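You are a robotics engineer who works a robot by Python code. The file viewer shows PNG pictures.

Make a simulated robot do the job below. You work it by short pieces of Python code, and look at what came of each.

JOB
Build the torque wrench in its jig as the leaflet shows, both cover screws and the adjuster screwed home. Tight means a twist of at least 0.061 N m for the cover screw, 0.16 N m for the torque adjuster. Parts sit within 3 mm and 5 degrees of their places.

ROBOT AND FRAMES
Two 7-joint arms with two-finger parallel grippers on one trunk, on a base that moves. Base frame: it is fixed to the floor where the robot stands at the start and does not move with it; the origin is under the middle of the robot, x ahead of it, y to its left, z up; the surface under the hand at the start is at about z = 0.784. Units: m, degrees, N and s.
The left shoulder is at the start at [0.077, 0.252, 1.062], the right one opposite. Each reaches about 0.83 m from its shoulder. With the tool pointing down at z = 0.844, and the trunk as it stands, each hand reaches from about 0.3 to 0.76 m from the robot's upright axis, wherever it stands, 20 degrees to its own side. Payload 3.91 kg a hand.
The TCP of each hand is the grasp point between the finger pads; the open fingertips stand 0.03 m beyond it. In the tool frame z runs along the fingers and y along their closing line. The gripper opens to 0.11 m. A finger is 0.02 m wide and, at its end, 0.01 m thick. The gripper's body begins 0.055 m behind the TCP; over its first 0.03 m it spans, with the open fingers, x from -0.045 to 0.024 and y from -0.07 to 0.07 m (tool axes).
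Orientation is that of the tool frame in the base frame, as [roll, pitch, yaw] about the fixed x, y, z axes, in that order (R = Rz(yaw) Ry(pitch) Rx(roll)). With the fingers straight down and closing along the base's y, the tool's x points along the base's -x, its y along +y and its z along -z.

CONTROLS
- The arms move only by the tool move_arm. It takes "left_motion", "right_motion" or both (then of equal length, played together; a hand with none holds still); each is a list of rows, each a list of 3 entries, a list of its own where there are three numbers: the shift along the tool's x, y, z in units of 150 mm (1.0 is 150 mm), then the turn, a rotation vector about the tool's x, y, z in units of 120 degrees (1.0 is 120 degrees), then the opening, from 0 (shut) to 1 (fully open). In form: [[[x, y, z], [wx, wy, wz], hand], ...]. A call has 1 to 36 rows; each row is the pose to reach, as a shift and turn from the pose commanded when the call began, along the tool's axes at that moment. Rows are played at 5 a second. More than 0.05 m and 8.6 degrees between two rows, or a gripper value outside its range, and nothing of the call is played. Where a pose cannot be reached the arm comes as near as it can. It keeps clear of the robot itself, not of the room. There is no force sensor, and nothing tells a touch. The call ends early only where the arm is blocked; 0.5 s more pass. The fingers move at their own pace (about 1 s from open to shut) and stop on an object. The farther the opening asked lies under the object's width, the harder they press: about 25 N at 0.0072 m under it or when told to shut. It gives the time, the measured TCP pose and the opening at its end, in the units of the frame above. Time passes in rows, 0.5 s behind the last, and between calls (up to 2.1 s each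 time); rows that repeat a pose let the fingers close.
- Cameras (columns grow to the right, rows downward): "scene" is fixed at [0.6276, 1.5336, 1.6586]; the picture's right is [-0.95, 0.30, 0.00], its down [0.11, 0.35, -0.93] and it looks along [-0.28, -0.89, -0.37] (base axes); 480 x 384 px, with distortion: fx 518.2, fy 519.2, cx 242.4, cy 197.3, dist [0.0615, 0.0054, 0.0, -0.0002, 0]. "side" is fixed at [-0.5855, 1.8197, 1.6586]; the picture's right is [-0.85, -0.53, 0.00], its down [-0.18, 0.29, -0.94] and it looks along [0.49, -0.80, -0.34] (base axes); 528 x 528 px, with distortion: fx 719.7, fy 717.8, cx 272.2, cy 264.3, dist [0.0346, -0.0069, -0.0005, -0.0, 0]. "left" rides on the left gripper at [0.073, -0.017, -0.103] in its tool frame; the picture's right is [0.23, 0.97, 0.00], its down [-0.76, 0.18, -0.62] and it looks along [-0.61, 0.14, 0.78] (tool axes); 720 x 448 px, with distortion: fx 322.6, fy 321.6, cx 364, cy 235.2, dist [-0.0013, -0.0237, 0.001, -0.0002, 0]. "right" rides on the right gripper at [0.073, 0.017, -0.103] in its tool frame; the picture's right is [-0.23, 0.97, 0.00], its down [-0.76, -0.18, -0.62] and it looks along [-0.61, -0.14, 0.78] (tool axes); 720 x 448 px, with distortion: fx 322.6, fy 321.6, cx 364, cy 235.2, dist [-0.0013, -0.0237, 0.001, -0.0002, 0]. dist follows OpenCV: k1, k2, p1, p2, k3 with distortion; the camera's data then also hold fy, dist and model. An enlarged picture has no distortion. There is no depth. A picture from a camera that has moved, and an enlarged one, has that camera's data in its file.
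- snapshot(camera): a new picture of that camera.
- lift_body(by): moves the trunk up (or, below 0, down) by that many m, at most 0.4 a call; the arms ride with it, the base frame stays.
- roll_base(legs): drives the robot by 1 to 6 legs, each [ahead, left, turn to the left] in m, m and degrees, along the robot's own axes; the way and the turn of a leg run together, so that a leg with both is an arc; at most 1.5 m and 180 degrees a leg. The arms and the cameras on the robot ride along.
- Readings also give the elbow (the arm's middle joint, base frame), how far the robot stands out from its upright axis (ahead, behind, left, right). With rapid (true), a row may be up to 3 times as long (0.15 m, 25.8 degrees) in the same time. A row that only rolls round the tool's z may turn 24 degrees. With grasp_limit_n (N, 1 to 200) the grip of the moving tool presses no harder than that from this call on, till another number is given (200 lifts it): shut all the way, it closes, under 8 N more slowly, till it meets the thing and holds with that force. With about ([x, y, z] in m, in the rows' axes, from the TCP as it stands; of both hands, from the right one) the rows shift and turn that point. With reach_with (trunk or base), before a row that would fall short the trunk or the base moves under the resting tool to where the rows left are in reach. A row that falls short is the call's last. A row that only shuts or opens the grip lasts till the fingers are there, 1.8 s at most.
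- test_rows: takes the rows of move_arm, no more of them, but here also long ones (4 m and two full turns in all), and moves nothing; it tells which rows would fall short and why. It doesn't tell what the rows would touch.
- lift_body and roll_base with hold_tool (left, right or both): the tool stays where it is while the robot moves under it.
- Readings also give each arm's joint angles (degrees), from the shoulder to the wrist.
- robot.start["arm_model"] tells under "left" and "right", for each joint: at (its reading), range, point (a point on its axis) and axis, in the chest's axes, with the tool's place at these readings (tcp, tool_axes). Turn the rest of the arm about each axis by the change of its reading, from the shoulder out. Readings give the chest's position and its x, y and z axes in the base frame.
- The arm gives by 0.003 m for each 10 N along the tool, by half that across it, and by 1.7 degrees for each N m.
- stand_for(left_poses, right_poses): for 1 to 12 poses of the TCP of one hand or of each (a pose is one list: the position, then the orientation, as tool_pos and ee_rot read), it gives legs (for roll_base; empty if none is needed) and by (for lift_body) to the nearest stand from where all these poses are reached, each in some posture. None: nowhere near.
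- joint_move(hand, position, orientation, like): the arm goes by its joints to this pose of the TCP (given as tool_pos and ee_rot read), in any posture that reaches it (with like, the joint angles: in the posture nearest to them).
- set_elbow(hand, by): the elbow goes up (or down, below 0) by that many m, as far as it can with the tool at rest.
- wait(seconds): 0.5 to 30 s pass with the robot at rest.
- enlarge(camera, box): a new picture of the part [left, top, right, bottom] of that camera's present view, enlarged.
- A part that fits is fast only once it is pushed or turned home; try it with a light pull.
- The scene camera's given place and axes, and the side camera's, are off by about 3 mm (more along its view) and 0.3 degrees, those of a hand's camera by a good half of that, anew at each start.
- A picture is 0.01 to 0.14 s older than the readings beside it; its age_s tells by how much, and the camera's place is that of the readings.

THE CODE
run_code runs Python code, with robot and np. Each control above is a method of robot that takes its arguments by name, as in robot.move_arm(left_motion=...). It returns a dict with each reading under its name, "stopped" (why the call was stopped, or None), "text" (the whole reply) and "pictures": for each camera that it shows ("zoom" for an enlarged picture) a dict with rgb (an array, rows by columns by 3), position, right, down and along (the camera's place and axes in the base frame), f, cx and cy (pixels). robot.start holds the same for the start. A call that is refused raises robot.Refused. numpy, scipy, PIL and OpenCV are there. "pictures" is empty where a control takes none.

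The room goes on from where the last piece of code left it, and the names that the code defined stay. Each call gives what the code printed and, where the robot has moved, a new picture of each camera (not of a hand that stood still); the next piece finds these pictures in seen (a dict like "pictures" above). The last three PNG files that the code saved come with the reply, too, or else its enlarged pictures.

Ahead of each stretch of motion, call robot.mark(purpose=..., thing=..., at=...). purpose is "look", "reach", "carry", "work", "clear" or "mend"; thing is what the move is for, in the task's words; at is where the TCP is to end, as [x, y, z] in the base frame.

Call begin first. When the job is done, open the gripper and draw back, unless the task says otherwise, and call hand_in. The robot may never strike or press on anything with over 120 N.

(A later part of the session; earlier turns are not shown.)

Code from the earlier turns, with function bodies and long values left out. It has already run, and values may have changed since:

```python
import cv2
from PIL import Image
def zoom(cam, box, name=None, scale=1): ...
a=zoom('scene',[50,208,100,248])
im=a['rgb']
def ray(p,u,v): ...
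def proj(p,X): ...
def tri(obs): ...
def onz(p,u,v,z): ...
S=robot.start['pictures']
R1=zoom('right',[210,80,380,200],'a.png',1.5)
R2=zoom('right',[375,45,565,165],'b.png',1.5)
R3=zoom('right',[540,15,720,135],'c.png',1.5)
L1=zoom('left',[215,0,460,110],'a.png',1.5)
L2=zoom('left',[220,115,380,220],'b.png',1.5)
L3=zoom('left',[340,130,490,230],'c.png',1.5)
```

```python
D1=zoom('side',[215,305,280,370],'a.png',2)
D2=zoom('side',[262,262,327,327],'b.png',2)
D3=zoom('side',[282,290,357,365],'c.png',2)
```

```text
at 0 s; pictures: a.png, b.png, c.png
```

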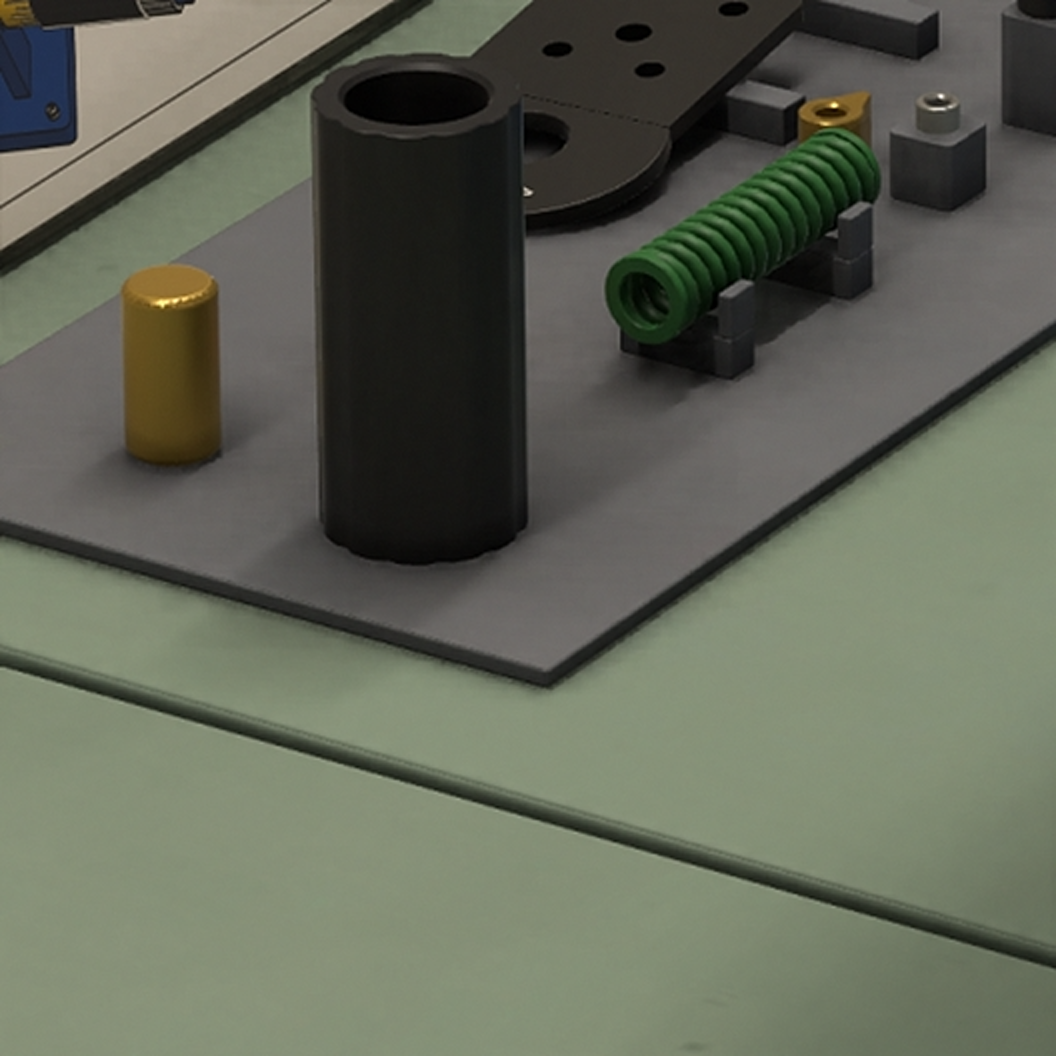

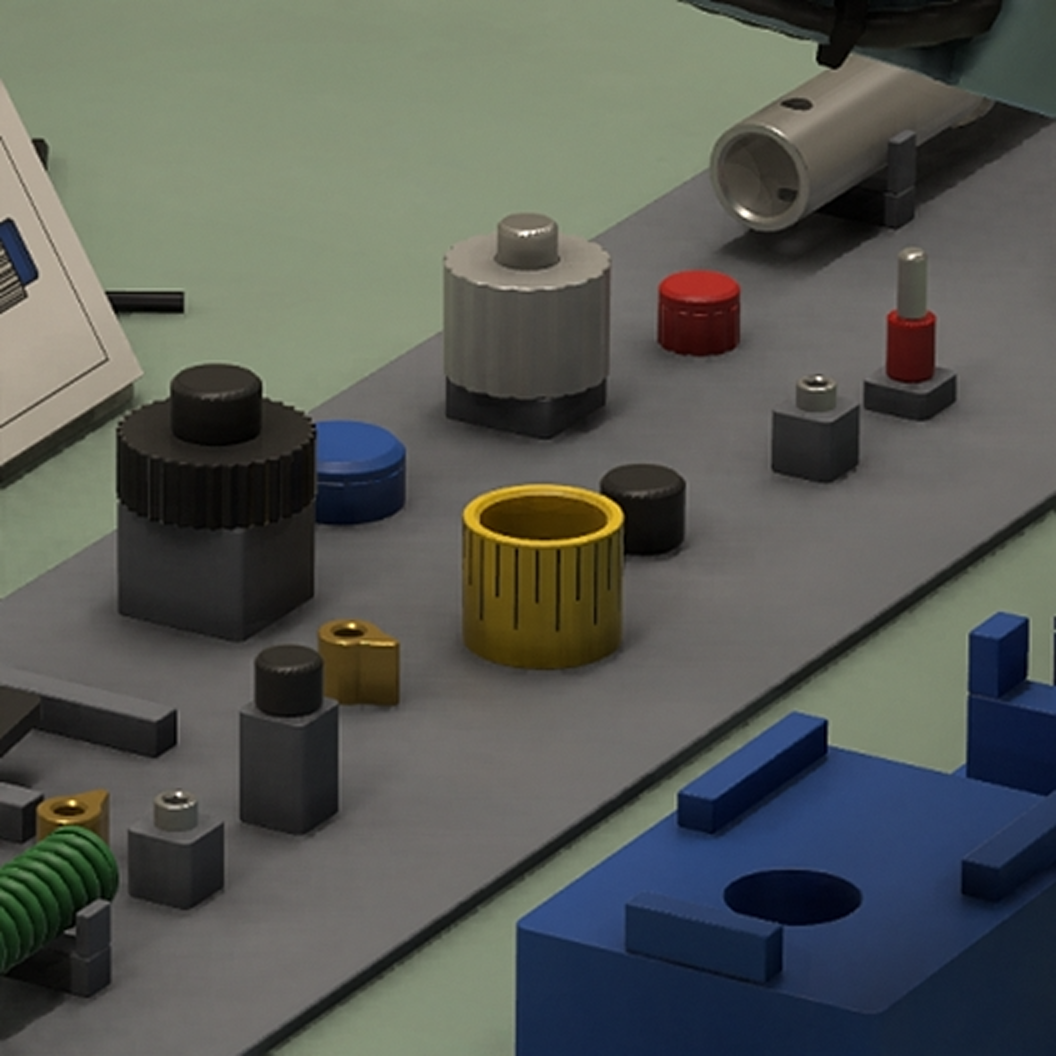

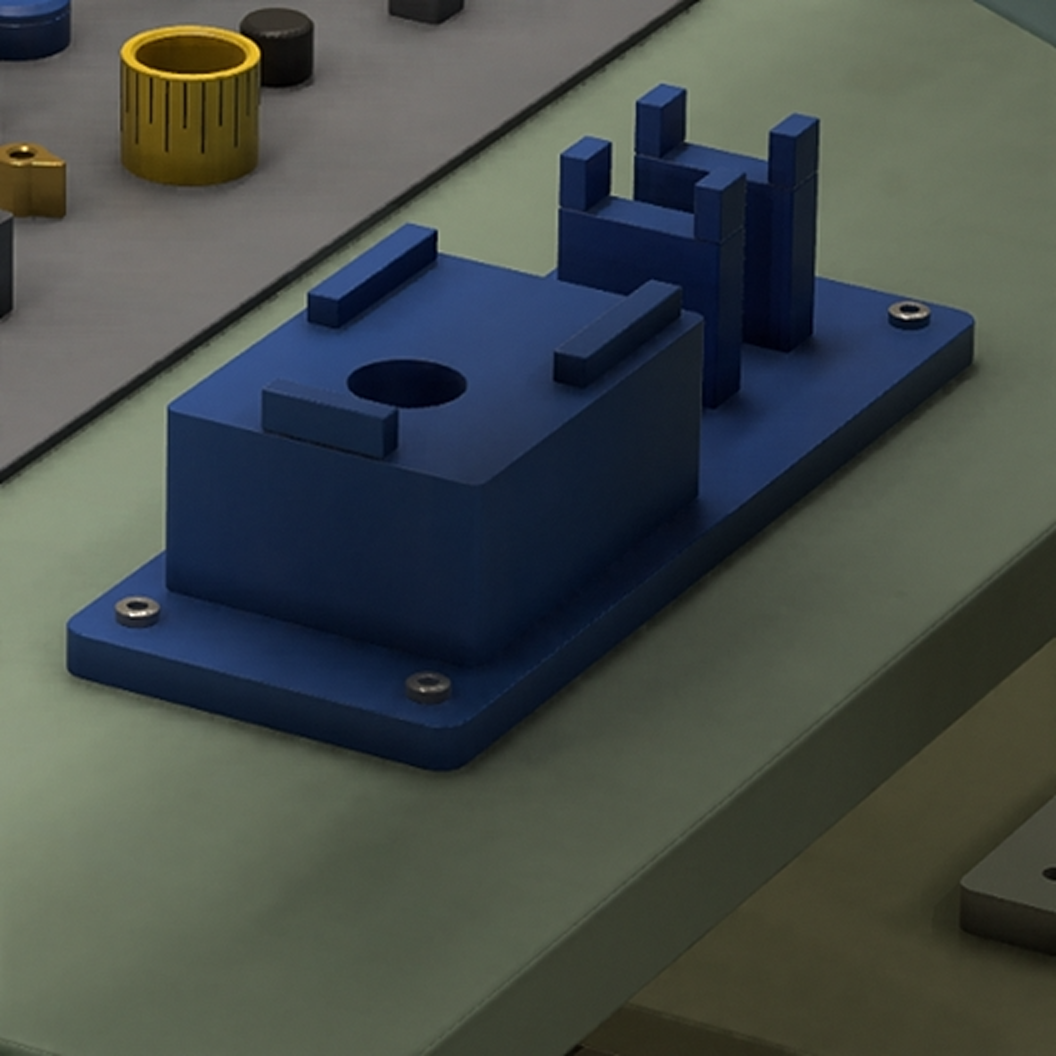

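```python
C1=zoom('scene',[105,220,185,284])
C2=zoom('scene',[110,262,190,326],'a.png',2)
C3=zoom('scene',[170,250,250,314],'b.png',2)
C4=zoom('scene',[115,285,195,349])
R4=zoom('right',[360,170,480,250],'c.png',1.5)
```

```text
at 0 s; pictures: a.png, b.png, c.png
```

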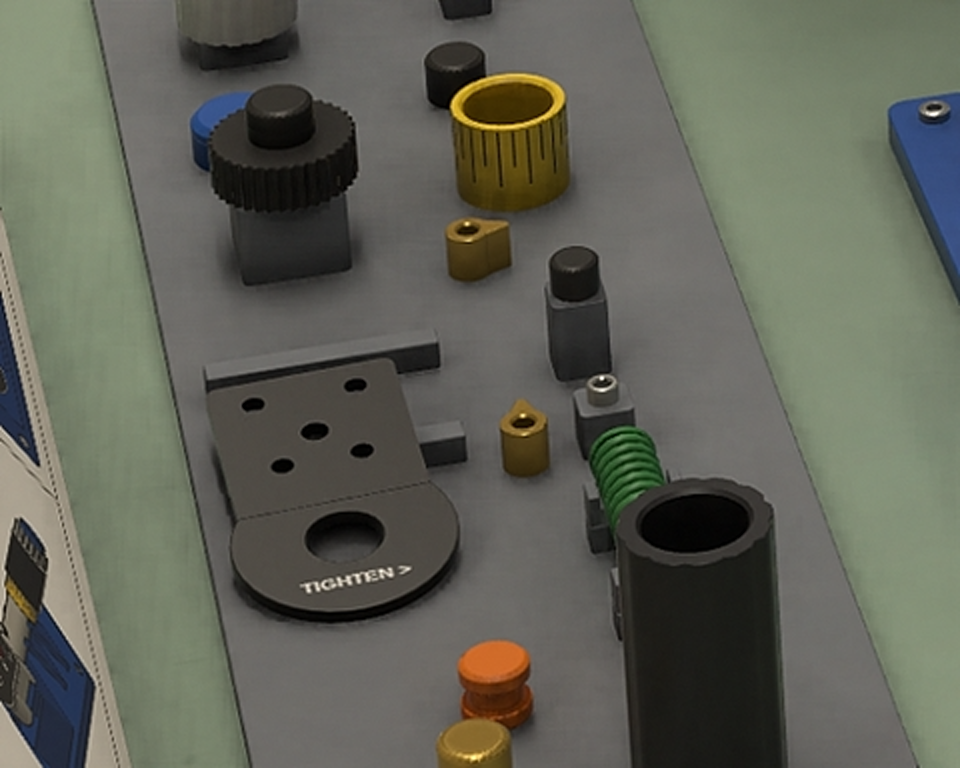

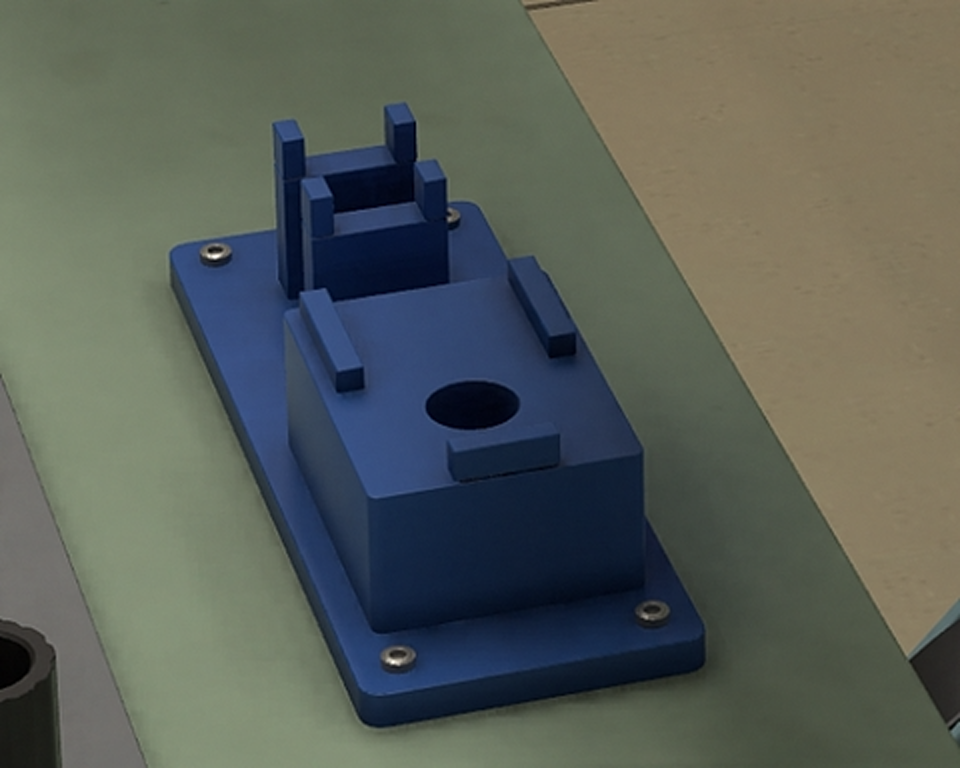

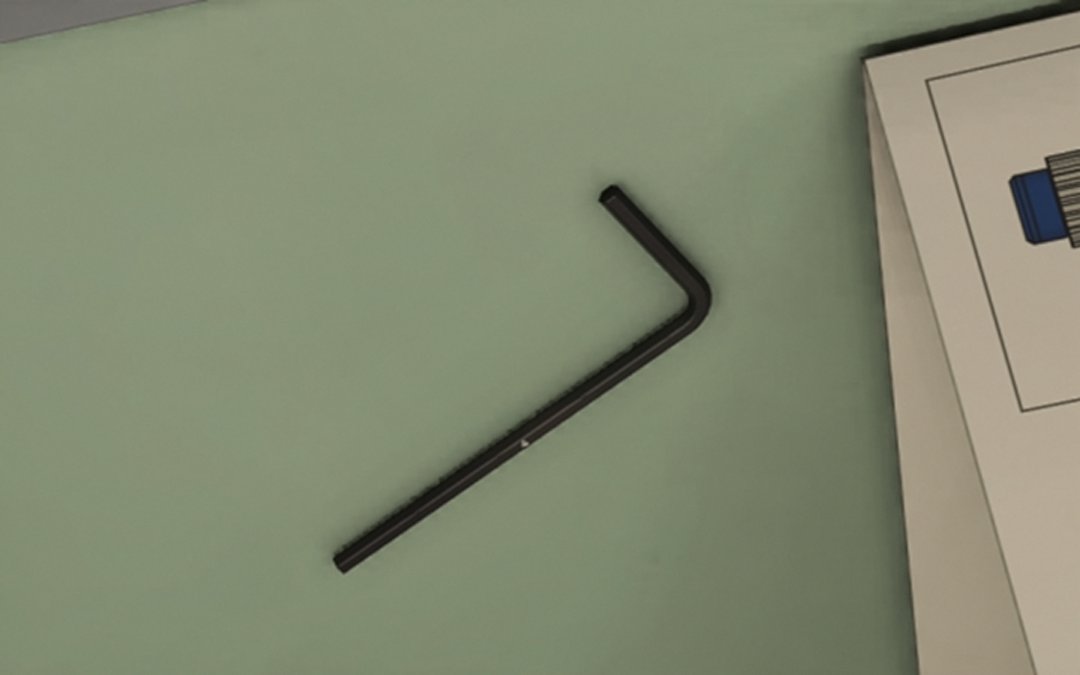

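```python
from scipy.spatial.transform import Rotation as Rot
from scipy.optimize import least_squares
np.set_printoptions(precision=4,suppress=True,linewidth=150)
def tag(p,cam,s): p['cam']=cam;p['s']=s;return p
for p in (R1,R2,R3,R4): tag(p,'right',1.5)
for p in (L1,L2,L3): tag(p,'left',1.5)
for p in (D1,D2,D3): tag(p,'side',2)
for p in (C1,C2,C3,C4): tag(p,'scene',2)
print(R1['rgb'].shape,L1['rgb'].shape)
def o(p,U,V): return (p,(U+.5)/p['s']-.5,(V+.5)/p['s']-.5)
F={
'screw1':[o(R2,314,250),o(D2,816,381),o(C1,522,454)],
'screw2':[o(R3,545,215),o(L2,751,268),o(D2,175,798),o(D1,937,101),o(C2,602,382)],
'pawl1':[o(R2,1006,177),o(R3,103,400),o(L2,290,252),o(D2,349,631),o(C2,467,229),o(C1,527,730)],
'pawl2':[o(R3,520,305),o(L2,753,349),o(D1,828,112),o(D2,68,807),o(C2,523,421)],
'pin':[o(R3,399,265),o(L2,551,254),o(D2,289,660),o(C2,574,259)],
'gear':[o(R2,931,454),o(L2,124,485),o(D2,216,379),o(C2,279,99),o(C1,340,601)],
'cov_big':[o(R3,570,471),o(L2,845,548),o(C2,344,536)],
'cov_sel':[o(R3,415,520),o(L2,667,533),o(D1,633,32),o(C2,315,431)],
'cov_p1':[o(R3,465,471),o(L2,718,502),o(D1,649,69),o(C2,362,451)],
'cov_p2':[o(R3,447,545),o(L2,708,574),o(D1,557,49),o(C2,282,465)],
'cov_s1':[o(R3,370,490),o(L2,605,480),o(D1,733,8),o(C2,356,385)],
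'cov_s2':[o(R3,351,585),o(L2,596,575),o(C2,253,404)],
'ring':[o(R2,831,146),o(D2,543,515),o(C1,569,603),o(C2,508,100)],
'puck':[o(R2,555,231),o(D2,643,478),o(C1,515,559),o(C2,455,55)],
'adj':[o(R2,372,562),o(D2,528,223),o(C1,291,424)],
'knob':[o(R2,134,520),o(D2,699,284)],
'sel':[o(R2,140,313),o(D2,912,253),o(C1,499,348)],
'roller':[o(R3,964,299),o(L3,449,463),o(C2,494,659)],
'plunger':[o(L3,671,595),o(D1,170,284),o(C2,474,740)],
'grip':[o(L3,823,518),o(D1,417,95),o(C2,695,521)],
'tubehole':[o(R1,881,449),o(D2,797,104),o(C1,253,282)],
'h_s1':[o(R1,485,159),o(C1,496,185)],
'h_s2':[o(R1,524,272),o(C1,413,195)],
'h_pin1':[o(R1,377,202),o(C1,477,142)],
'h_pin2':[o(R1,411,288),o(C1,413,151)],
'h_tanghole':[o(R1,611,191),o(C1,464,228)],
'j_hole':[o(L1,764,293),o(D3,407,383),o(C3,472,404)],
'j_b1':[o(L1,990,171),o(D3,428,683),o(C3,652,609)],
'j_b2':[o(L1,901,457),o(D3,137,606),o(C3,398,655)],
'j_b3':[o(L1,94,252),o(C3,215,250)],
'matc':[o(L3,997,139),o(D1,549,673)],
}
for k,v in F.items():
    X,e=tri(v);print(k,X,e)
```

```text
(450, 720, 3) (450, 720, 3)
screw1 [ 0.4481 -0.0953  0.7985] [3.44, 5.72, 6.49]
screw2 [0.4462 0.1505 0.8016] [2.63, 1.17, 3.31, 3.33, 7.7]
pawl1 [0.4687 0.0554 0.7936] [3.04, 3.24, 1.38, 6.65, 5.14, 5.18]
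pawl2 [0.4674 0.1542 0.7963] [2.49, 1.09, 3.12, 3.58, 7.48]
pin [0.4468 0.1109 0.8136] [3.16, 0.96, 4.71, 6.53]
gear [0.514  0.0296 0.8267] [3.9, 1.5, 6.78, 4.11, 4.08]
cov_big [0.5193 0.187  0.7871] [3.16, 1.93, 3.32]
cov_sel [0.5192 0.1431 0.7951] [2.46, 0.68, 5.14, 5.98]
cov_p1 [0.5089 0.1536 0.7938] [2.6, 0.64, 5.14, 6.09]
cov_p2 [0.529  0.1543 0.7938] [2.46, 0.51, 5.11, 5.85]
cov_s1 [0.5069 0.1275 0.797 ] [2.59, 0.61, 5.08, 5.99]
cov_s2 [0.5353 0.1303 0.7942] [2.96, 2.11, 2.68]
ring [0.4514 0.0118 0.8059] [4.69, 6.81, 4.36, 4.28]
puck [ 0.4593 -0.042   0.7926] [4.76, 7.28, 4.61, 4.12]
adj [ 0.5134 -0.092   0.8204] [2.78, 5.93, 5.98]
knob [ 0.4973 -0.143   0.7985] [0.18, 0.18]
sel [ 0.4483 -0.1359  0.8128] [3.41, 5.64, 6.25]
roller [0.4928 0.264  0.7962] [3.09, 1.88, 3.59]
plunger [0.5038 0.3142 0.8137] [2.22, 5.01, 4.83]
grip [0.4501 0.3153 0.8621] [2.63, 4.85, 5.14]
tubehole [ 0.5132 -0.2053  0.8107] [2.98, 5.88, 5.63]
h_s1 [ 0.4319 -0.2784  0.7921] [3.68, 3.68]
h_s2 [ 0.4584 -0.2792  0.792 ] [3.23, 3.23]
h_pin1 [ 0.4343 -0.3056  0.7951] [3.42, 3.42]
h_pin2 [ 0.4549 -0.3063  0.7945] [3.11, 3.11]
h_tanghole [ 0.4456 -0.2527  0.791 ] [3.55, 3.55]
j_hole [0.3003 0.1833 0.8271] [3.77, 4.63, 6.01]
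j_b1 [0.2671 0.2338 0.7904] [3.85, 4.19, 6.12]
j_b2 [0.3334 0.2341 0.7903] [3.46, 4.72, 5.83]
j_b3 [0.3355 0.0172 0.7827] [2.98, 2.98]
matc [0.3961 0.3517 0.7858] [0.69, 0.69]
at 0 s; pictures: none, as the robot has not moved
```

```python
CAL={c:np.zeros(6) for c in ('left','right','scene','side')}
SIG={'left':(.0018,np.radians(.18)),'right':(.0018,np.radians(.18)),'scene':(.003,np.radians(.3)),'side':(.003,np.radians(.3))}
def camR(p):
    M=np.array([p['right'],p['down'],p['along']],float).T
    U,_,Vt=np.linalg.svd(M);return U@Vt
def corr(p,c=None):
    if c is None:c=CAL[p['cam']]
    R=camR(p);q=dict(p)
    q['position']=np.array(p['position'])+R@c[:3]
    R2_=R@Rot.from_rotvec(c[3:]).as_matrix()
    q['right'],q['down'],q['along']=R2_.T
    return q
def ctri(obs): return tri([(corr(p),u,v) for p,u,v in obs])
def conz(ob,z):
    p,u,v=ob;return onz(corr(p),u,v,z)
def BA(F,extra=None,verbose=True):
    names=list(F);cams=list(CAL)
    x0=np.concatenate([CAL[c] for c in cams]+[ctri(F[k])[0] for k in names])
    def res(x):
        C={c:x[6*i:6*i+6] for i,c in enumerate(cams)};P={k:x[24+3*i:27+3*i] for i,k in enumerate(names)}
        r=[]
        cache={}
        for k in names:
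            for p,u,v in F[k]:
                if id(p) not in cache: cache[id(p)]=corr(p,C[p['cam']])
                r+=list((proj(cache[id(p)],P[k])-[u,v])*p.get('s',1)/1.5)
        for c in cams: r+=list(C[c][:3]/SIG[c][0])+list(C[c][3:]/SIG[c][1])
        if extra: r+=list(extra(P,C))
        return np.array(r)
    s=least_squares(res,x0,x_scale=1e-3,loss='soft_l1')
    x=s.x
    for i,c in enumerate(cams):CAL[c]=x[6*i:6*i+6].copy()
    P={k:x[24+3*i:27+3*i].copy() for i,k in enumerate(names)}
    if verbose:
        for c in cams:print(c,CAL[c][:3]*1000,np.degrees(CAL[c][3:]))
        for k in names:print(k,P[k],ctri(F[k])[1])
    return P
def ex(P,C):
    return [(P['j_b1'][2]-P['j_b2'][2])/.0002,(P['j_b1'][2]-P['j_b3'][2])/.0002,(P['screw1'][2]-P['screw2'][2])/.0002,(P['pawl1'][2]-P['pawl2'][2])/.0002,(P['h_s1'][2]-P['h_s2'][2])/.0002]
P=BA(F,ex)
```

```text
left [-0.5387 -0.0866  0.0279] [ 0.109  -0.2015  0.0076]
right [ 0.8076 -0.5034  1.1286] [ 0.031  -0.1014 -0.0906]
scene [ 1.063  -3.3607 -0.9693] [0.178  0.288  0.1679]
side [ 0.6701 -0.8631  0.2248] [-0.0094  0.0077  0.1549]
screw1 [ 0.443  -0.0947  0.8046] [0.03, 0.23, 0.24]
screw2 [0.4433 0.149  0.8046] [0.09, 0.1, 0.2, 0.07, 0.06]
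pawl1 [0.4637 0.0534 0.7993] [0.16, 0.09, 0.29, 0.41, 0.1, 0.23]
pawl2 [0.4644 0.1527 0.7993] [0.18, 0.2, 0.38, 0.18, 0.17]
pin [0.443  0.1092 0.8178] [0.3, 0.1, 0.17, 0.13]
gear [0.5078 0.0288 0.8333] [0.25, 0.5, 0.35, 0.15, 0.16]
cov_big [0.5134 0.1823 0.7937] [0.08, 0.13, 0.21]
cov_sel [0.515  0.1408 0.7992] [0.06, 0.07, 0.03, 0.02]
cov_p1 [0.5048 0.1513 0.7979] [0.18, 0.19, 0.12, 0.2]
cov_p2 [0.5248 0.1519 0.7979] [0.15, 0.14, 0.23, 0.08]
cov_s1 [0.5027 0.1254 0.8013] [0.17, 0.2, 0.11, 0.23]
cov_s2 [0.5288 0.1264 0.8014] [0.16, 0.07, 0.21]
ring [0.4451 0.011  0.8123] [0.1, 0.16, 0.05, 0.23]
puck [ 0.4528 -0.042   0.7998] [0.24, 0.25, 0.4, 0.16]
adj [ 0.5076 -0.0915  0.8266] [0.08, 0.32, 0.3]
knob [ 0.4965 -0.1432  0.7989] [0.12, 0.12]
sel [ 0.4429 -0.1346  0.8192] [0.13, 0.04, 0.09]
roller [0.4875 0.2585 0.8019] [0.07, 0.17, 0.11]
plunger [0.4995 0.312  0.8178] [0.22, 0.12, 0.3]
grip [0.446  0.3132 0.8661] [0.04, 0.1, 0.1]
tubehole [ 0.5067 -0.2024  0.8181] [0.17, 0.34, 0.3]
h_s1 [ 0.4246 -0.2727  0.8063] [0.02, 0.02]
h_s2 [ 0.4505 -0.2735  0.8063] [0.02, 0.02]
h_pin1 [ 0.4269 -0.2987  0.8101] [0.13, 0.13]
h_pin2 [ 0.447  -0.2993  0.8096] [0.09, 0.09]
h_tanghole [ 0.4381 -0.2482  0.8047] [0.07, 0.07]
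j_hole [0.2964 0.1831 0.832 ] [0.17, 0.04, 0.15]
j_b1 [0.2635 0.2332 0.7947] [0.11, 0.17, 0.19]
j_b2 [0.3295 0.2332 0.7948] [0.13, 0.14, 0.14]
j_b3 [0.3296 0.0202 0.7948] [0.17, 0.17]
matc [0.3965 0.3496 0.7854] [0.12, 0.12]
at 0 s; pictures: none, as the robot has not moved
```

```python
def plane_view(p,O,ex_,ey_,ra,rb,ppm=10,grid=10,name=None,gain=1.0,lab=None):
    # image columns along ex_ (a), rows along ey_ (b); ra,rb in mm relative to O
    q=corr(p);O=np.array(O,float);ex_=np.array(ex_,float);ey_=np.array(ey_,float)
    a=ra[0]+(np.arange(int(abs(ra[1]-ra[0])*ppm)))/ppm*np.sign(ra[1]-ra[0])
    b=rb[0]+(np.arange(int(abs(rb[1]-rb[0])*ppm)))/ppm*np.sign(rb[1]-rb[0])
    A,B=np.meshgrid(a,b);X=O+A[...,None]*ex_/1000+B[...,None]*ey_/1000
    uv=proj(q,X).astype(np.float32)
    im=cv2.remap(p['rgb'],uv[...,0],uv[...,1],cv2.INTER_CUBIC)
    if gain!=1: im=(255*(im/255.)**(1/gain)).astype(np.uint8)
    im=np.ascontiguousarray(im)
    if grid:
        ov=im.copy()
        for g in np.arange(np.ceil(min(ra)/grid)*grid,max(ra),grid):
            c=int(round(abs(g-ra[0])*ppm));cv2.line(ov,(c,0),(c,im.shape[0]),(0,255,255),1)
        for g in np.arange(np.ceil(min(rb)/grid)*grid,max(rb),grid):
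            c=int(round(abs(g-rb[0])*ppm));cv2.line(ov,(0,c),(im.shape[1],c),(0,255,255),1)
        im=cv2.addWeighted(im,.7,ov,.3,0)
        for g in np.arange(np.ceil(min(ra)/grid)*grid,max(ra),grid):
            c=int(round(abs(g-ra[0])*ppm));cv2.putText(im,'%g'%g,(c+2,12),0,.42,(255,255,0),1)
        for g in np.arange(np.ceil(min(rb)/grid)*grid,max(rb),grid):
            c=int(round(abs(g-rb[0])*ppm));cv2.putText(im,'%g'%g,(2,c-2),0,.42,(255,255,0),1)
    if name: Image.fromarray(im).save(name)
    return im
def top(p,z,xr,yr,ppm=10,grid=10,name=None,gain=1.0):
    # columns: y rising to the right; rows: x rising downward (true view from above)
    return plane_view(p,[0,0,z],[0,1,0],[1,0,0],yr,xr,ppm,grid,name,gain)
top(R1,0.8063,(405,470),(-360,-205),8,10,'a.png')
top(L1,0.832,(255,340),(100,240),8,10,'b.png',1.5)
top(R1,0.807,(485,530),(-360,-180),7,10,'c.png');
```

```text
at 0 s; pictures: a.png, b.png, c.png
```

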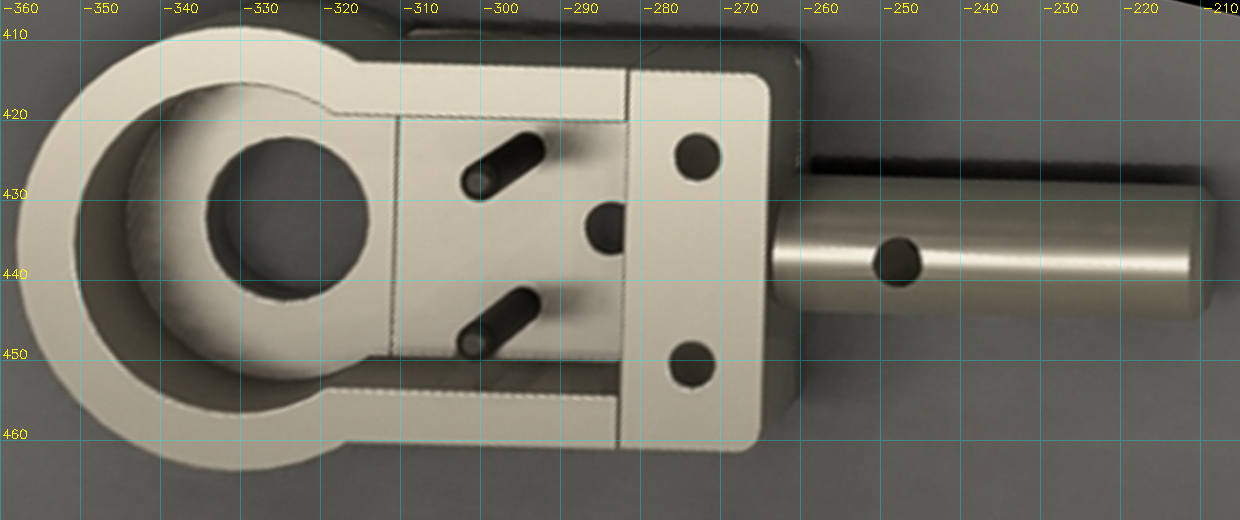

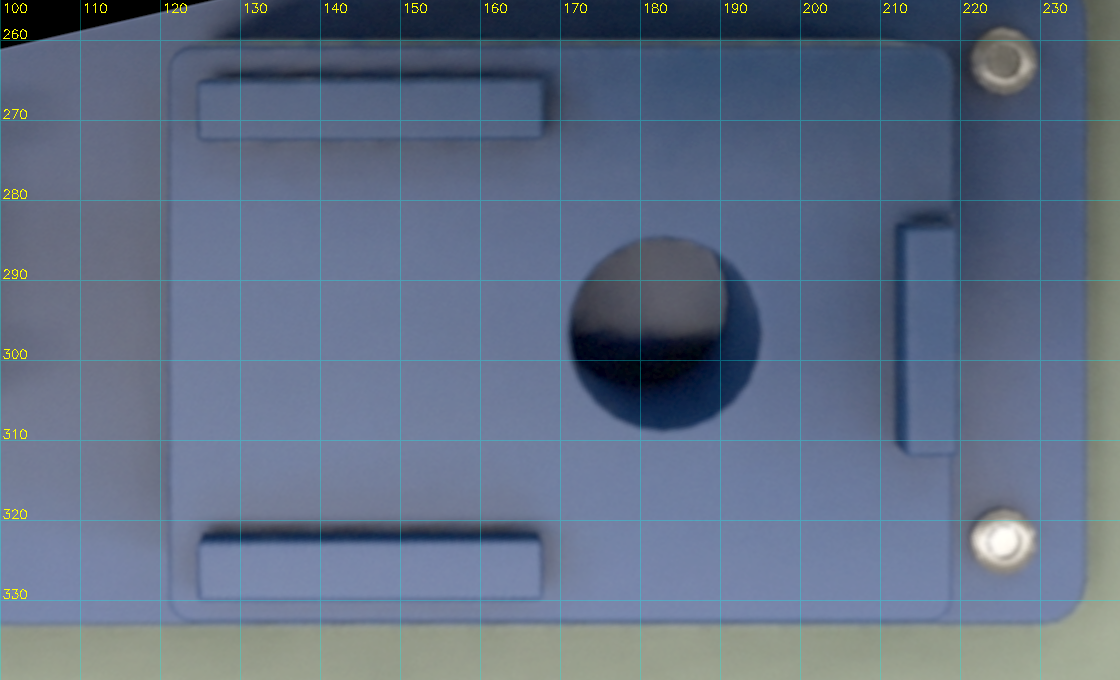

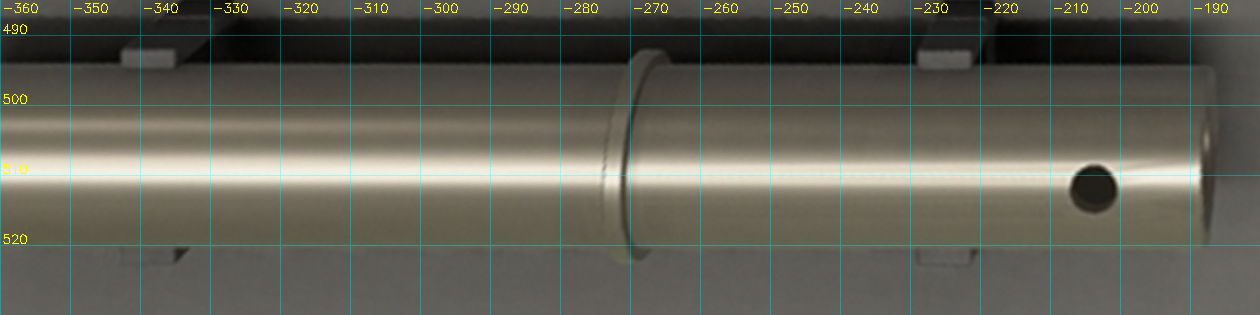

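```python
G1=tag(zoom('side',[285,160,375,250],'a.png',2),'side',2)
G2=tag(zoom('scene',[125,95,225,175],'b.png',2),'scene',2)
G3=tag(zoom('side',[212,224,234,246],'c.png',2),'side',2)
```

```text
at 0 s; pictures: a.png, b.png, c.png
```

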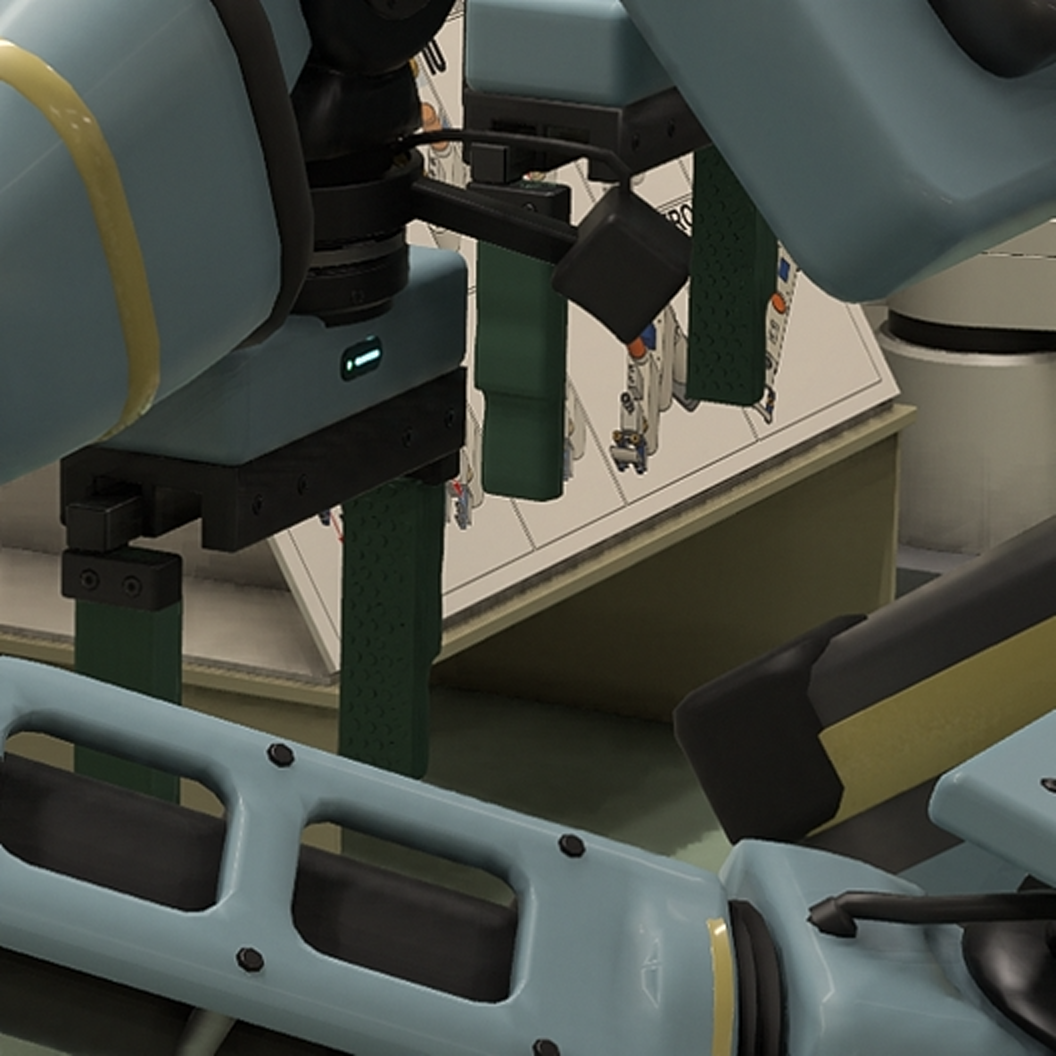

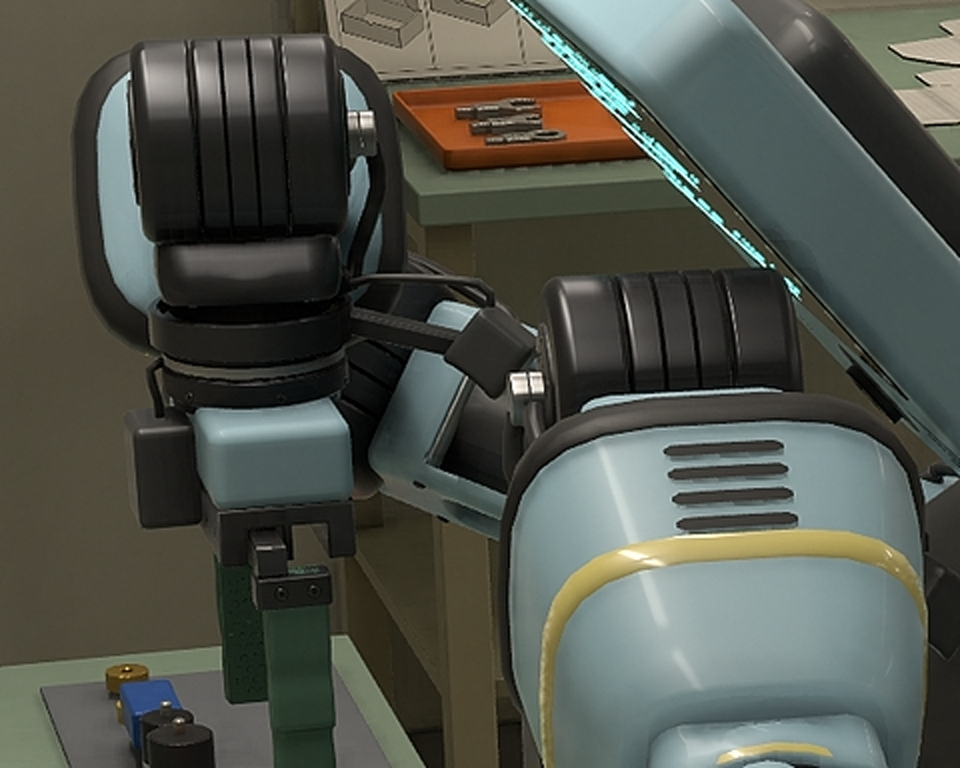

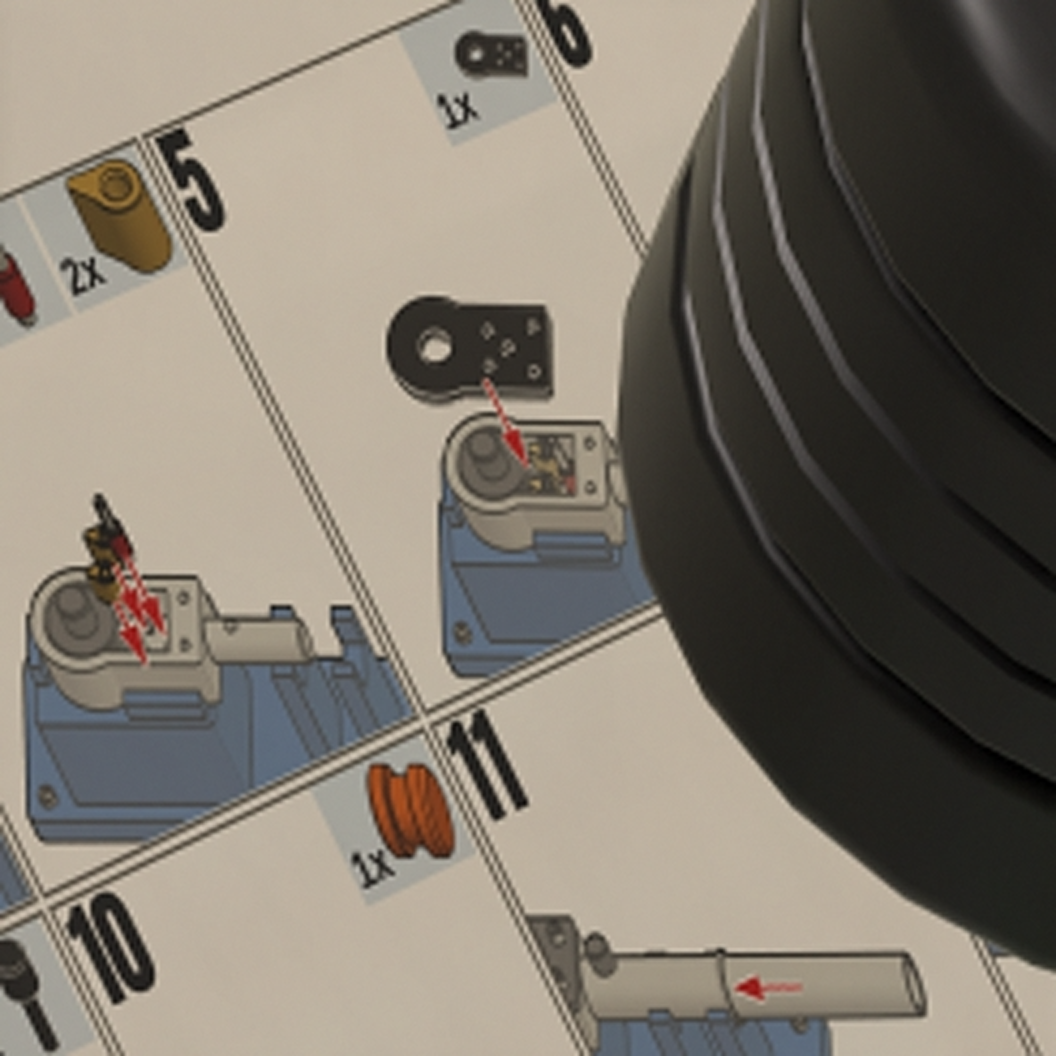

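```python
AM=robot.start['arm_model']
ST=dict(robot.start)
def rpy2R(e): return Rot.from_euler('xyz',e,degrees=True).as_matrix()
def R2rpy(R): return Rot.from_matrix(R).as_euler('xyz',degrees=True)
def fk(h,q,st=None,full=False):
    st=st or ST
    m=AM[h];R=np.eye(3);t=np.zeros(3);pts=[];axs=[]
    for i in range(7):
        a=np.array(m['axis'][i]);a=a/np.linalg.norm(a);p=np.array(m['point'][i])
        pts.append(R@p+t);axs.append(R@a)
        Ri=Rot.from_rotvec(a*np.radians(q[i]-m['at'][i])).as_matrix()
        t=R@(p-Ri@p)+t;R=R@Ri
    C=np.array(st['chest axes']).T;c=np.array(st['chest position'])
    pos=c+C@(R@np.array(m['tcp'])+t);Rt=C@R@np.array(m['tool_axes']).T
    if full: return pos,Rt,[c+C@p for p in pts],[C@a for a in axs]
    return pos,Rt
for h in ('left','right'):
    p,R=fk(h,ST[h+'_joint angles']);print(p,R2rpy(R),ST[h+'_tool_pos'])
def Rdown(psi,tilt=0):
    # tool x (camera side) toward azimuth psi; then turned about base x by tilt (+: fingers toward +y)
    c,s=np.cos(np.radians(psi)),np.sin(np.radians(psi))
    x=np.array([c,s,0]);z=np.array([0,0,-1.]);y=np.cross(z,x)
    return Rot.from_euler('x',tilt,degrees=True).as_matrix()@np.array([x,y,z]).T
def ik(h,pos,R,q0,st=None,n=150):
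    q=np.array(q0,float);lo,hi=np.array(AM[h]['range']).T
    for it in range(n):
        p,Rt,pts,axs=fk(h,q,st,True)
        e=np.concatenate([pos-p,0.2*Rot.from_matrix(R@Rt.T).as_rotvec()])
        if np.linalg.norm(e)<1e-5:break
        J=np.array([np.concatenate([np.cross(a,p-pt),0.2*a]) for a,pt in zip(axs,pts)]).T
        w=np.ones(7)
        for k in range(3):
            Jw=J*w
            dq=w*(Jw.T@np.linalg.solve(Jw@Jw.T+1e-4*np.eye(6),e))
            bad=((q>=hi-.01)&(dq>0))|((q<=lo+.01)&(dq<0))
            if not bad.any():break
            w[bad]=0
        dq=np.degrees(dq);m=np.abs(dq).max()
        if m>8:dq*=8/m
        q=np.clip(q+dq,lo,hi)
    return q,np.linalg.norm(e)
def track(h,q,p1,R1_,st=None,n=12):
    p0,R0=fk(h,q,st);rv=Rot.from_matrix(R1_@R0.T).as_rotvec()
    for s in np.linspace(0,1,n+1)[1:]:
        q,e=ik(h,p0+(np.array(p1)-p0)*s,Rot.from_rotvec(rv*s).as_matrix()@R0,q,st,30)
    return q,e
q0=np.array(ST['right_joint angles'])
for dx,dy in [(0,0),(0,0.1),(-0.05,0.12)]:
  st=dict(ST);st['chest position']=np.array(ST['chest position'])+[dx,dy,0]
  print('base',dx,dy)
  for nm,pos in [('head',(.437,-.29,.825)),('jig',(.2965,.15,.88)),('cover',(.515,.14,.825)),('grip',(.446,.313,.87)),('plung',(.5,.312,.83))]:
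    for psi in (90,-90):
        q,e=track('right',q0,pos,Rdown(psi),st)
        print(nm,psi,np.round(q),round(e*1000,1),fk('right',q,st,True)[2][3])
```

```text
[0.3268 0.1648 1.1031] [-179.9871    0.0477  179.9139] [0.3264, 0.1651, 1.1028]
[ 0.3995 -0.168   1.1143] [179.9224   0.0009 179.8683] [0.3983, -0.1672, 1.1133]
base 0 0
head 90 [113.  63. -88. 122. -97.  87. -31.] 0.0 [ 0.2526 -0.5367  1.0356]
head -90 [ 158.   43. -147.  134. -108.   56. -172.] 70.0 [ 0.2996 -0.468   1.1894]
jig 90 [135. -15. -97. 100. -79.  78.  23.] 0.0 [ 0.385  -0.1397  1.1292]
jig -90 [ 119.  -14.  -87.  100.  -92.   95. -156.] 0.0 [ 0.3929 -0.1422  1.0469]
cover 90 [120. -14. -96.  58. -89.  84. -18.] 0.0 [ 0.3927 -0.1418  1.0452]
cover -90 [ 130.   -8. -108.   76.  -88.   71. -172.] 63.3 [ 0.4017 -0.1765  1.0942]
grip 90 [120. -23. -89.  61. -94.  77.  -3.] 79.3 [ 0.3725 -0.0954  1.0522]
grip -90 [ 126.  -23.  -96.   65.  -89.   71. -172.] 86.3 [ 0.3722 -0.0955  1.0794]
plung 90 [116. -23. -91.  53. -98.  72. -11.] 88.6 [ 0.3709 -0.0954  1.0295]
plung -90 [ 124.  -23. -102.   61.  -94.   64. -172.] 101.3 [ 0.373  -0.0959  1.062 ]
base 0 0.1
head 90 [112.  76. -86. 117. -95.  85. -49.] 0.0 [ 0.1867 -0.4685  1.0432]
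head -90 [ 170.   56. -147.  137. -101.   71. -172.] 137.4 [ 0.2319 -0.4186  1.1936]
jig 90 [134.   2. -97. 120. -83.  79.  27.] 0.0 [ 0.4055 -0.1334  1.1251]
jig -90 [ 116.    2.  -84.  120.  -92.   98. -153.] 0.0 [ 0.4102 -0.1342  1.0304]
cover 90 [120.   5. -94.  80. -92.  85. -14.] 0.0 [ 0.4116 -0.1495  1.0433]
cover -90 [ 135.    6. -113.   92.  -88.   67. -172.] 62.5 [ 0.4062 -0.1611  1.124 ]
grip 90 [122. -23. -90.  59. -90.  89.  -8.] 6.0 [0.3727 0.0046 1.0609]
grip -90 [ 129.  -19.  -98.   69.  -85.   80. -172.] 45.5 [ 0.3808 -0.0154  1.094 ]
plung 90 [115. -23. -88.  49. -98.  86. -17.] 18.7 [0.3707 0.0046 1.0277]
plung -90 [ 129.  -19. -107.   64.  -86.   71. -172.] 71.3 [ 0.3831 -0.0189  1.0864]
base -0.05 0.12
head 90 [112.  70. -85. 104. -95.  86. -56.] 0.0 [ 0.1662 -0.4364  1.0387]
head -90 [ 153.   55. -147.  126. -120.   63. -172.] 129.6 [ 0.2166 -0.3955  1.1465]
jig 90 [131.   8. -96. 116. -84.  82.  17.] 0.0 [ 0.3585 -0.1499  1.1082]
jig -90 [ 115.    8.  -83.  116.  -93.   99. -162.] 0.0 [ 0.3598 -0.1487  1.0255]
cover 90 [119.   4. -93.  70. -92.  86. -24.] 0.0 [ 0.3614 -0.1266  1.0391]
cover -90 [ 142.    3. -125.   89.  -85.   55. -172.] 77.9 [ 0.3474 -0.1273  1.1597]
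grip 90 [122. -23. -90.  49. -90.  89. -18.] 3.6 [0.3227 0.0246 1.0604]
grip -90 [ 130.  -15. -101.   68.  -86.   77. -172.] 68.4 [ 0.3404 -0.0208  1.0999]
plung 90 [116. -23. -87.  40. -99.  85. -26.] 22.3 [0.3209 0.0246 1.0291]
plung -90 [ 131.  -15. -111.   63.  -86.   67. -172.] 92.9 [ 0.3397 -0.0178  1.0964]
at 0 s; pictures: none, as the robot has not moved
```

```python
def pose(st,h): return np.array(st[h+'_tool_pos'],float),rpy2R(st[h+'_ee_rot'])
def view(p,name=None,s=None,gain=1.0,draw=None):
    s=s or p.get('s',1)
    im=p['rgb']
    if gain!=1: im=(255*(im/255.)**(1/gain)).astype(np.uint8)
    im=cv2.resize(im,None,fx=s,fy=s,interpolation=cv2.INTER_CUBIC)
    if draw:
        q=corr(p)
        for d in draw:
            pts,col=(d if isinstance(d,tuple) else (d,(255,0,255)))
            uv=(proj(q,np.array(pts).reshape(-1,3))+.5)*s-.5
            if len(uv)==1: cv2.drawMarker(im,tuple(int(round(a)) for a in uv[0]),col,cv2.MARKER_CROSS,12,1)
            else: cv2.polylines(im,[np.round(uv*16).astype(np.int32)],False,col,1,cv2.LINE_AA,4)
    if name: Image.fromarray(im).save(name)
    return im
def circ(c,r,ax=(0,0,1),n=48):
    ax=np.array(ax,float);ax/=np.linalg.norm(ax);u=np.cross(ax,[1,0,0] if abs(ax[0])<.9 else [0,1,0]);u/=np.linalg.norm(u);v=np.cross(ax,u)
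    t=np.linspace(0,2*np.pi,n+1)[:,None];return np.array(c)+r*(np.cos(t)*u+np.sin(t)*v)
def fingers(st,h,w=None):
    p,R=pose(st,h);w=st[h+'_gripper_width'] if w is None else w;out=[]
    for s in(-1,1):
        a=s*w/2;b=s*(w/2+.01)
        out.append(np.array([[.01,a,0],[.01,a,.03],[-.01,a,.03],[-.01,a,0]])@R.T+p)
        out.append(np.array([[.01,a,.03],[.01,b,.03],[.01,b,0]])@R.T+p)
    return out
FA=tag(zoom('right',[175,165,295,240]),'right',1.5);FB=tag(zoom('right',[460,110,580,185]),'right',1.5)
view(FA,'a.png',gain=2,draw=fingers(ST,'right'));view(FB,'b.png',gain=2,draw=fingers(ST,'right'));
```

```text
at 0 s; pictures: a.png, b.png
```

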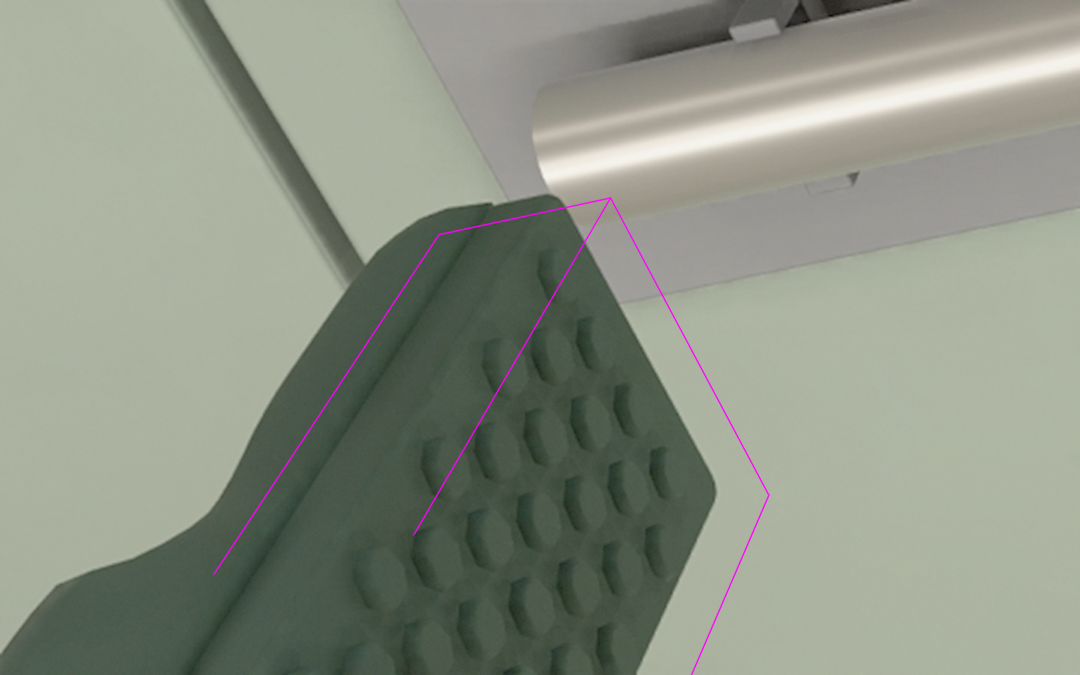

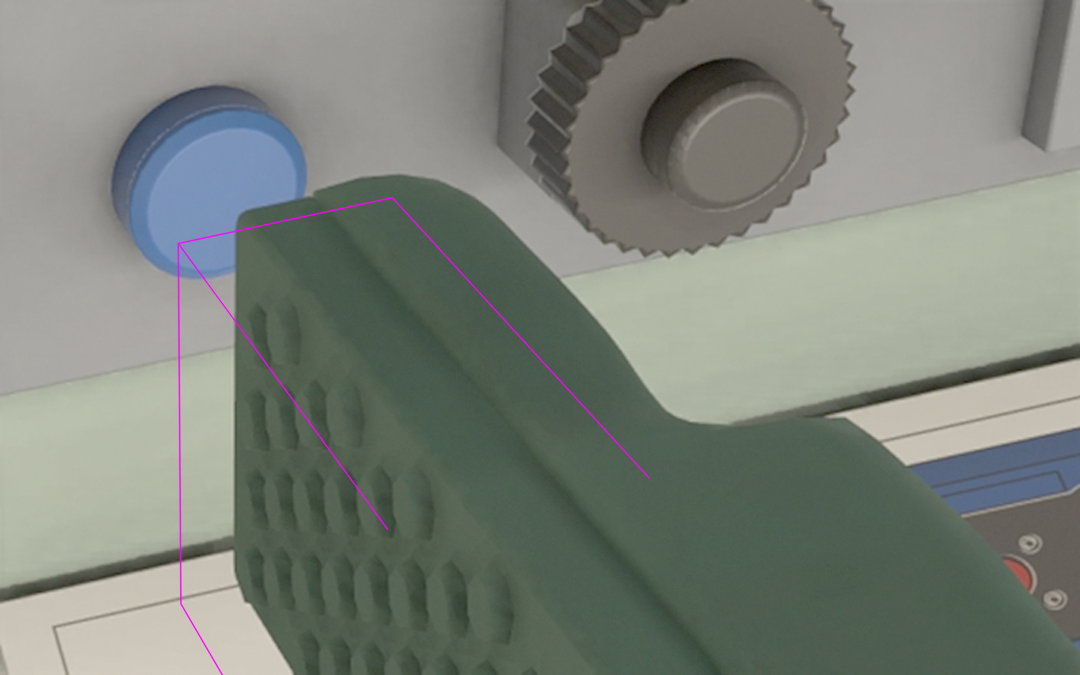

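```python
p,R=pose(ST,'right')
for ob in [[o(G1,757,404),o(FA,560,193)],[o(G1,688,398),o(FA,719,492)],[o(G2,225,702),o(FA,719,492)]]:
    X,e=ctri(ob);print((X-p)@R*1000,e)
def ontool(ob,st,h,ax,val):
    p,R=pose(st,h);oo,d=ray(corr(ob[0]),ob[1],ob[2]);oo=(oo-p)@R;d=d@R
    return (oo+d*(val-oo[ax])/d[ax])*1000
for ob in [o(FA,560,193),o(FA,719,492),o(FB,240,212),o(FB,234,575)]:
    print(ontool(ob,ST,'right',2,.03))
G4=tag(zoom('side',[318,172,354,208]),'side',2)
view(G4,'a.png',gain=1.6,draw=fingers(ST,'right'))
G5=tag(zoom('scene',[135,140,175,172]),'scene',2)
view(G5,'b.png',gain=1.6,draw=fingers(ST,'right'));
```

```text
[ 14.5155 -54.9587  25.0361] [1.39, 1.39]
[ -6.0322 -55.5547  26.1786] [0.76, 0.76]
[ -7.1113 -55.557   26.0002] [0.32, 0.32]
[ 10.8503 -57.4186  30.    ]
[ -9.1877 -57.6316  30.    ]
[10.8948 57.8708 30.    ]
[-8.9307 57.6906 30.    ]
at 0 s; pictures: a.png, b.png
```

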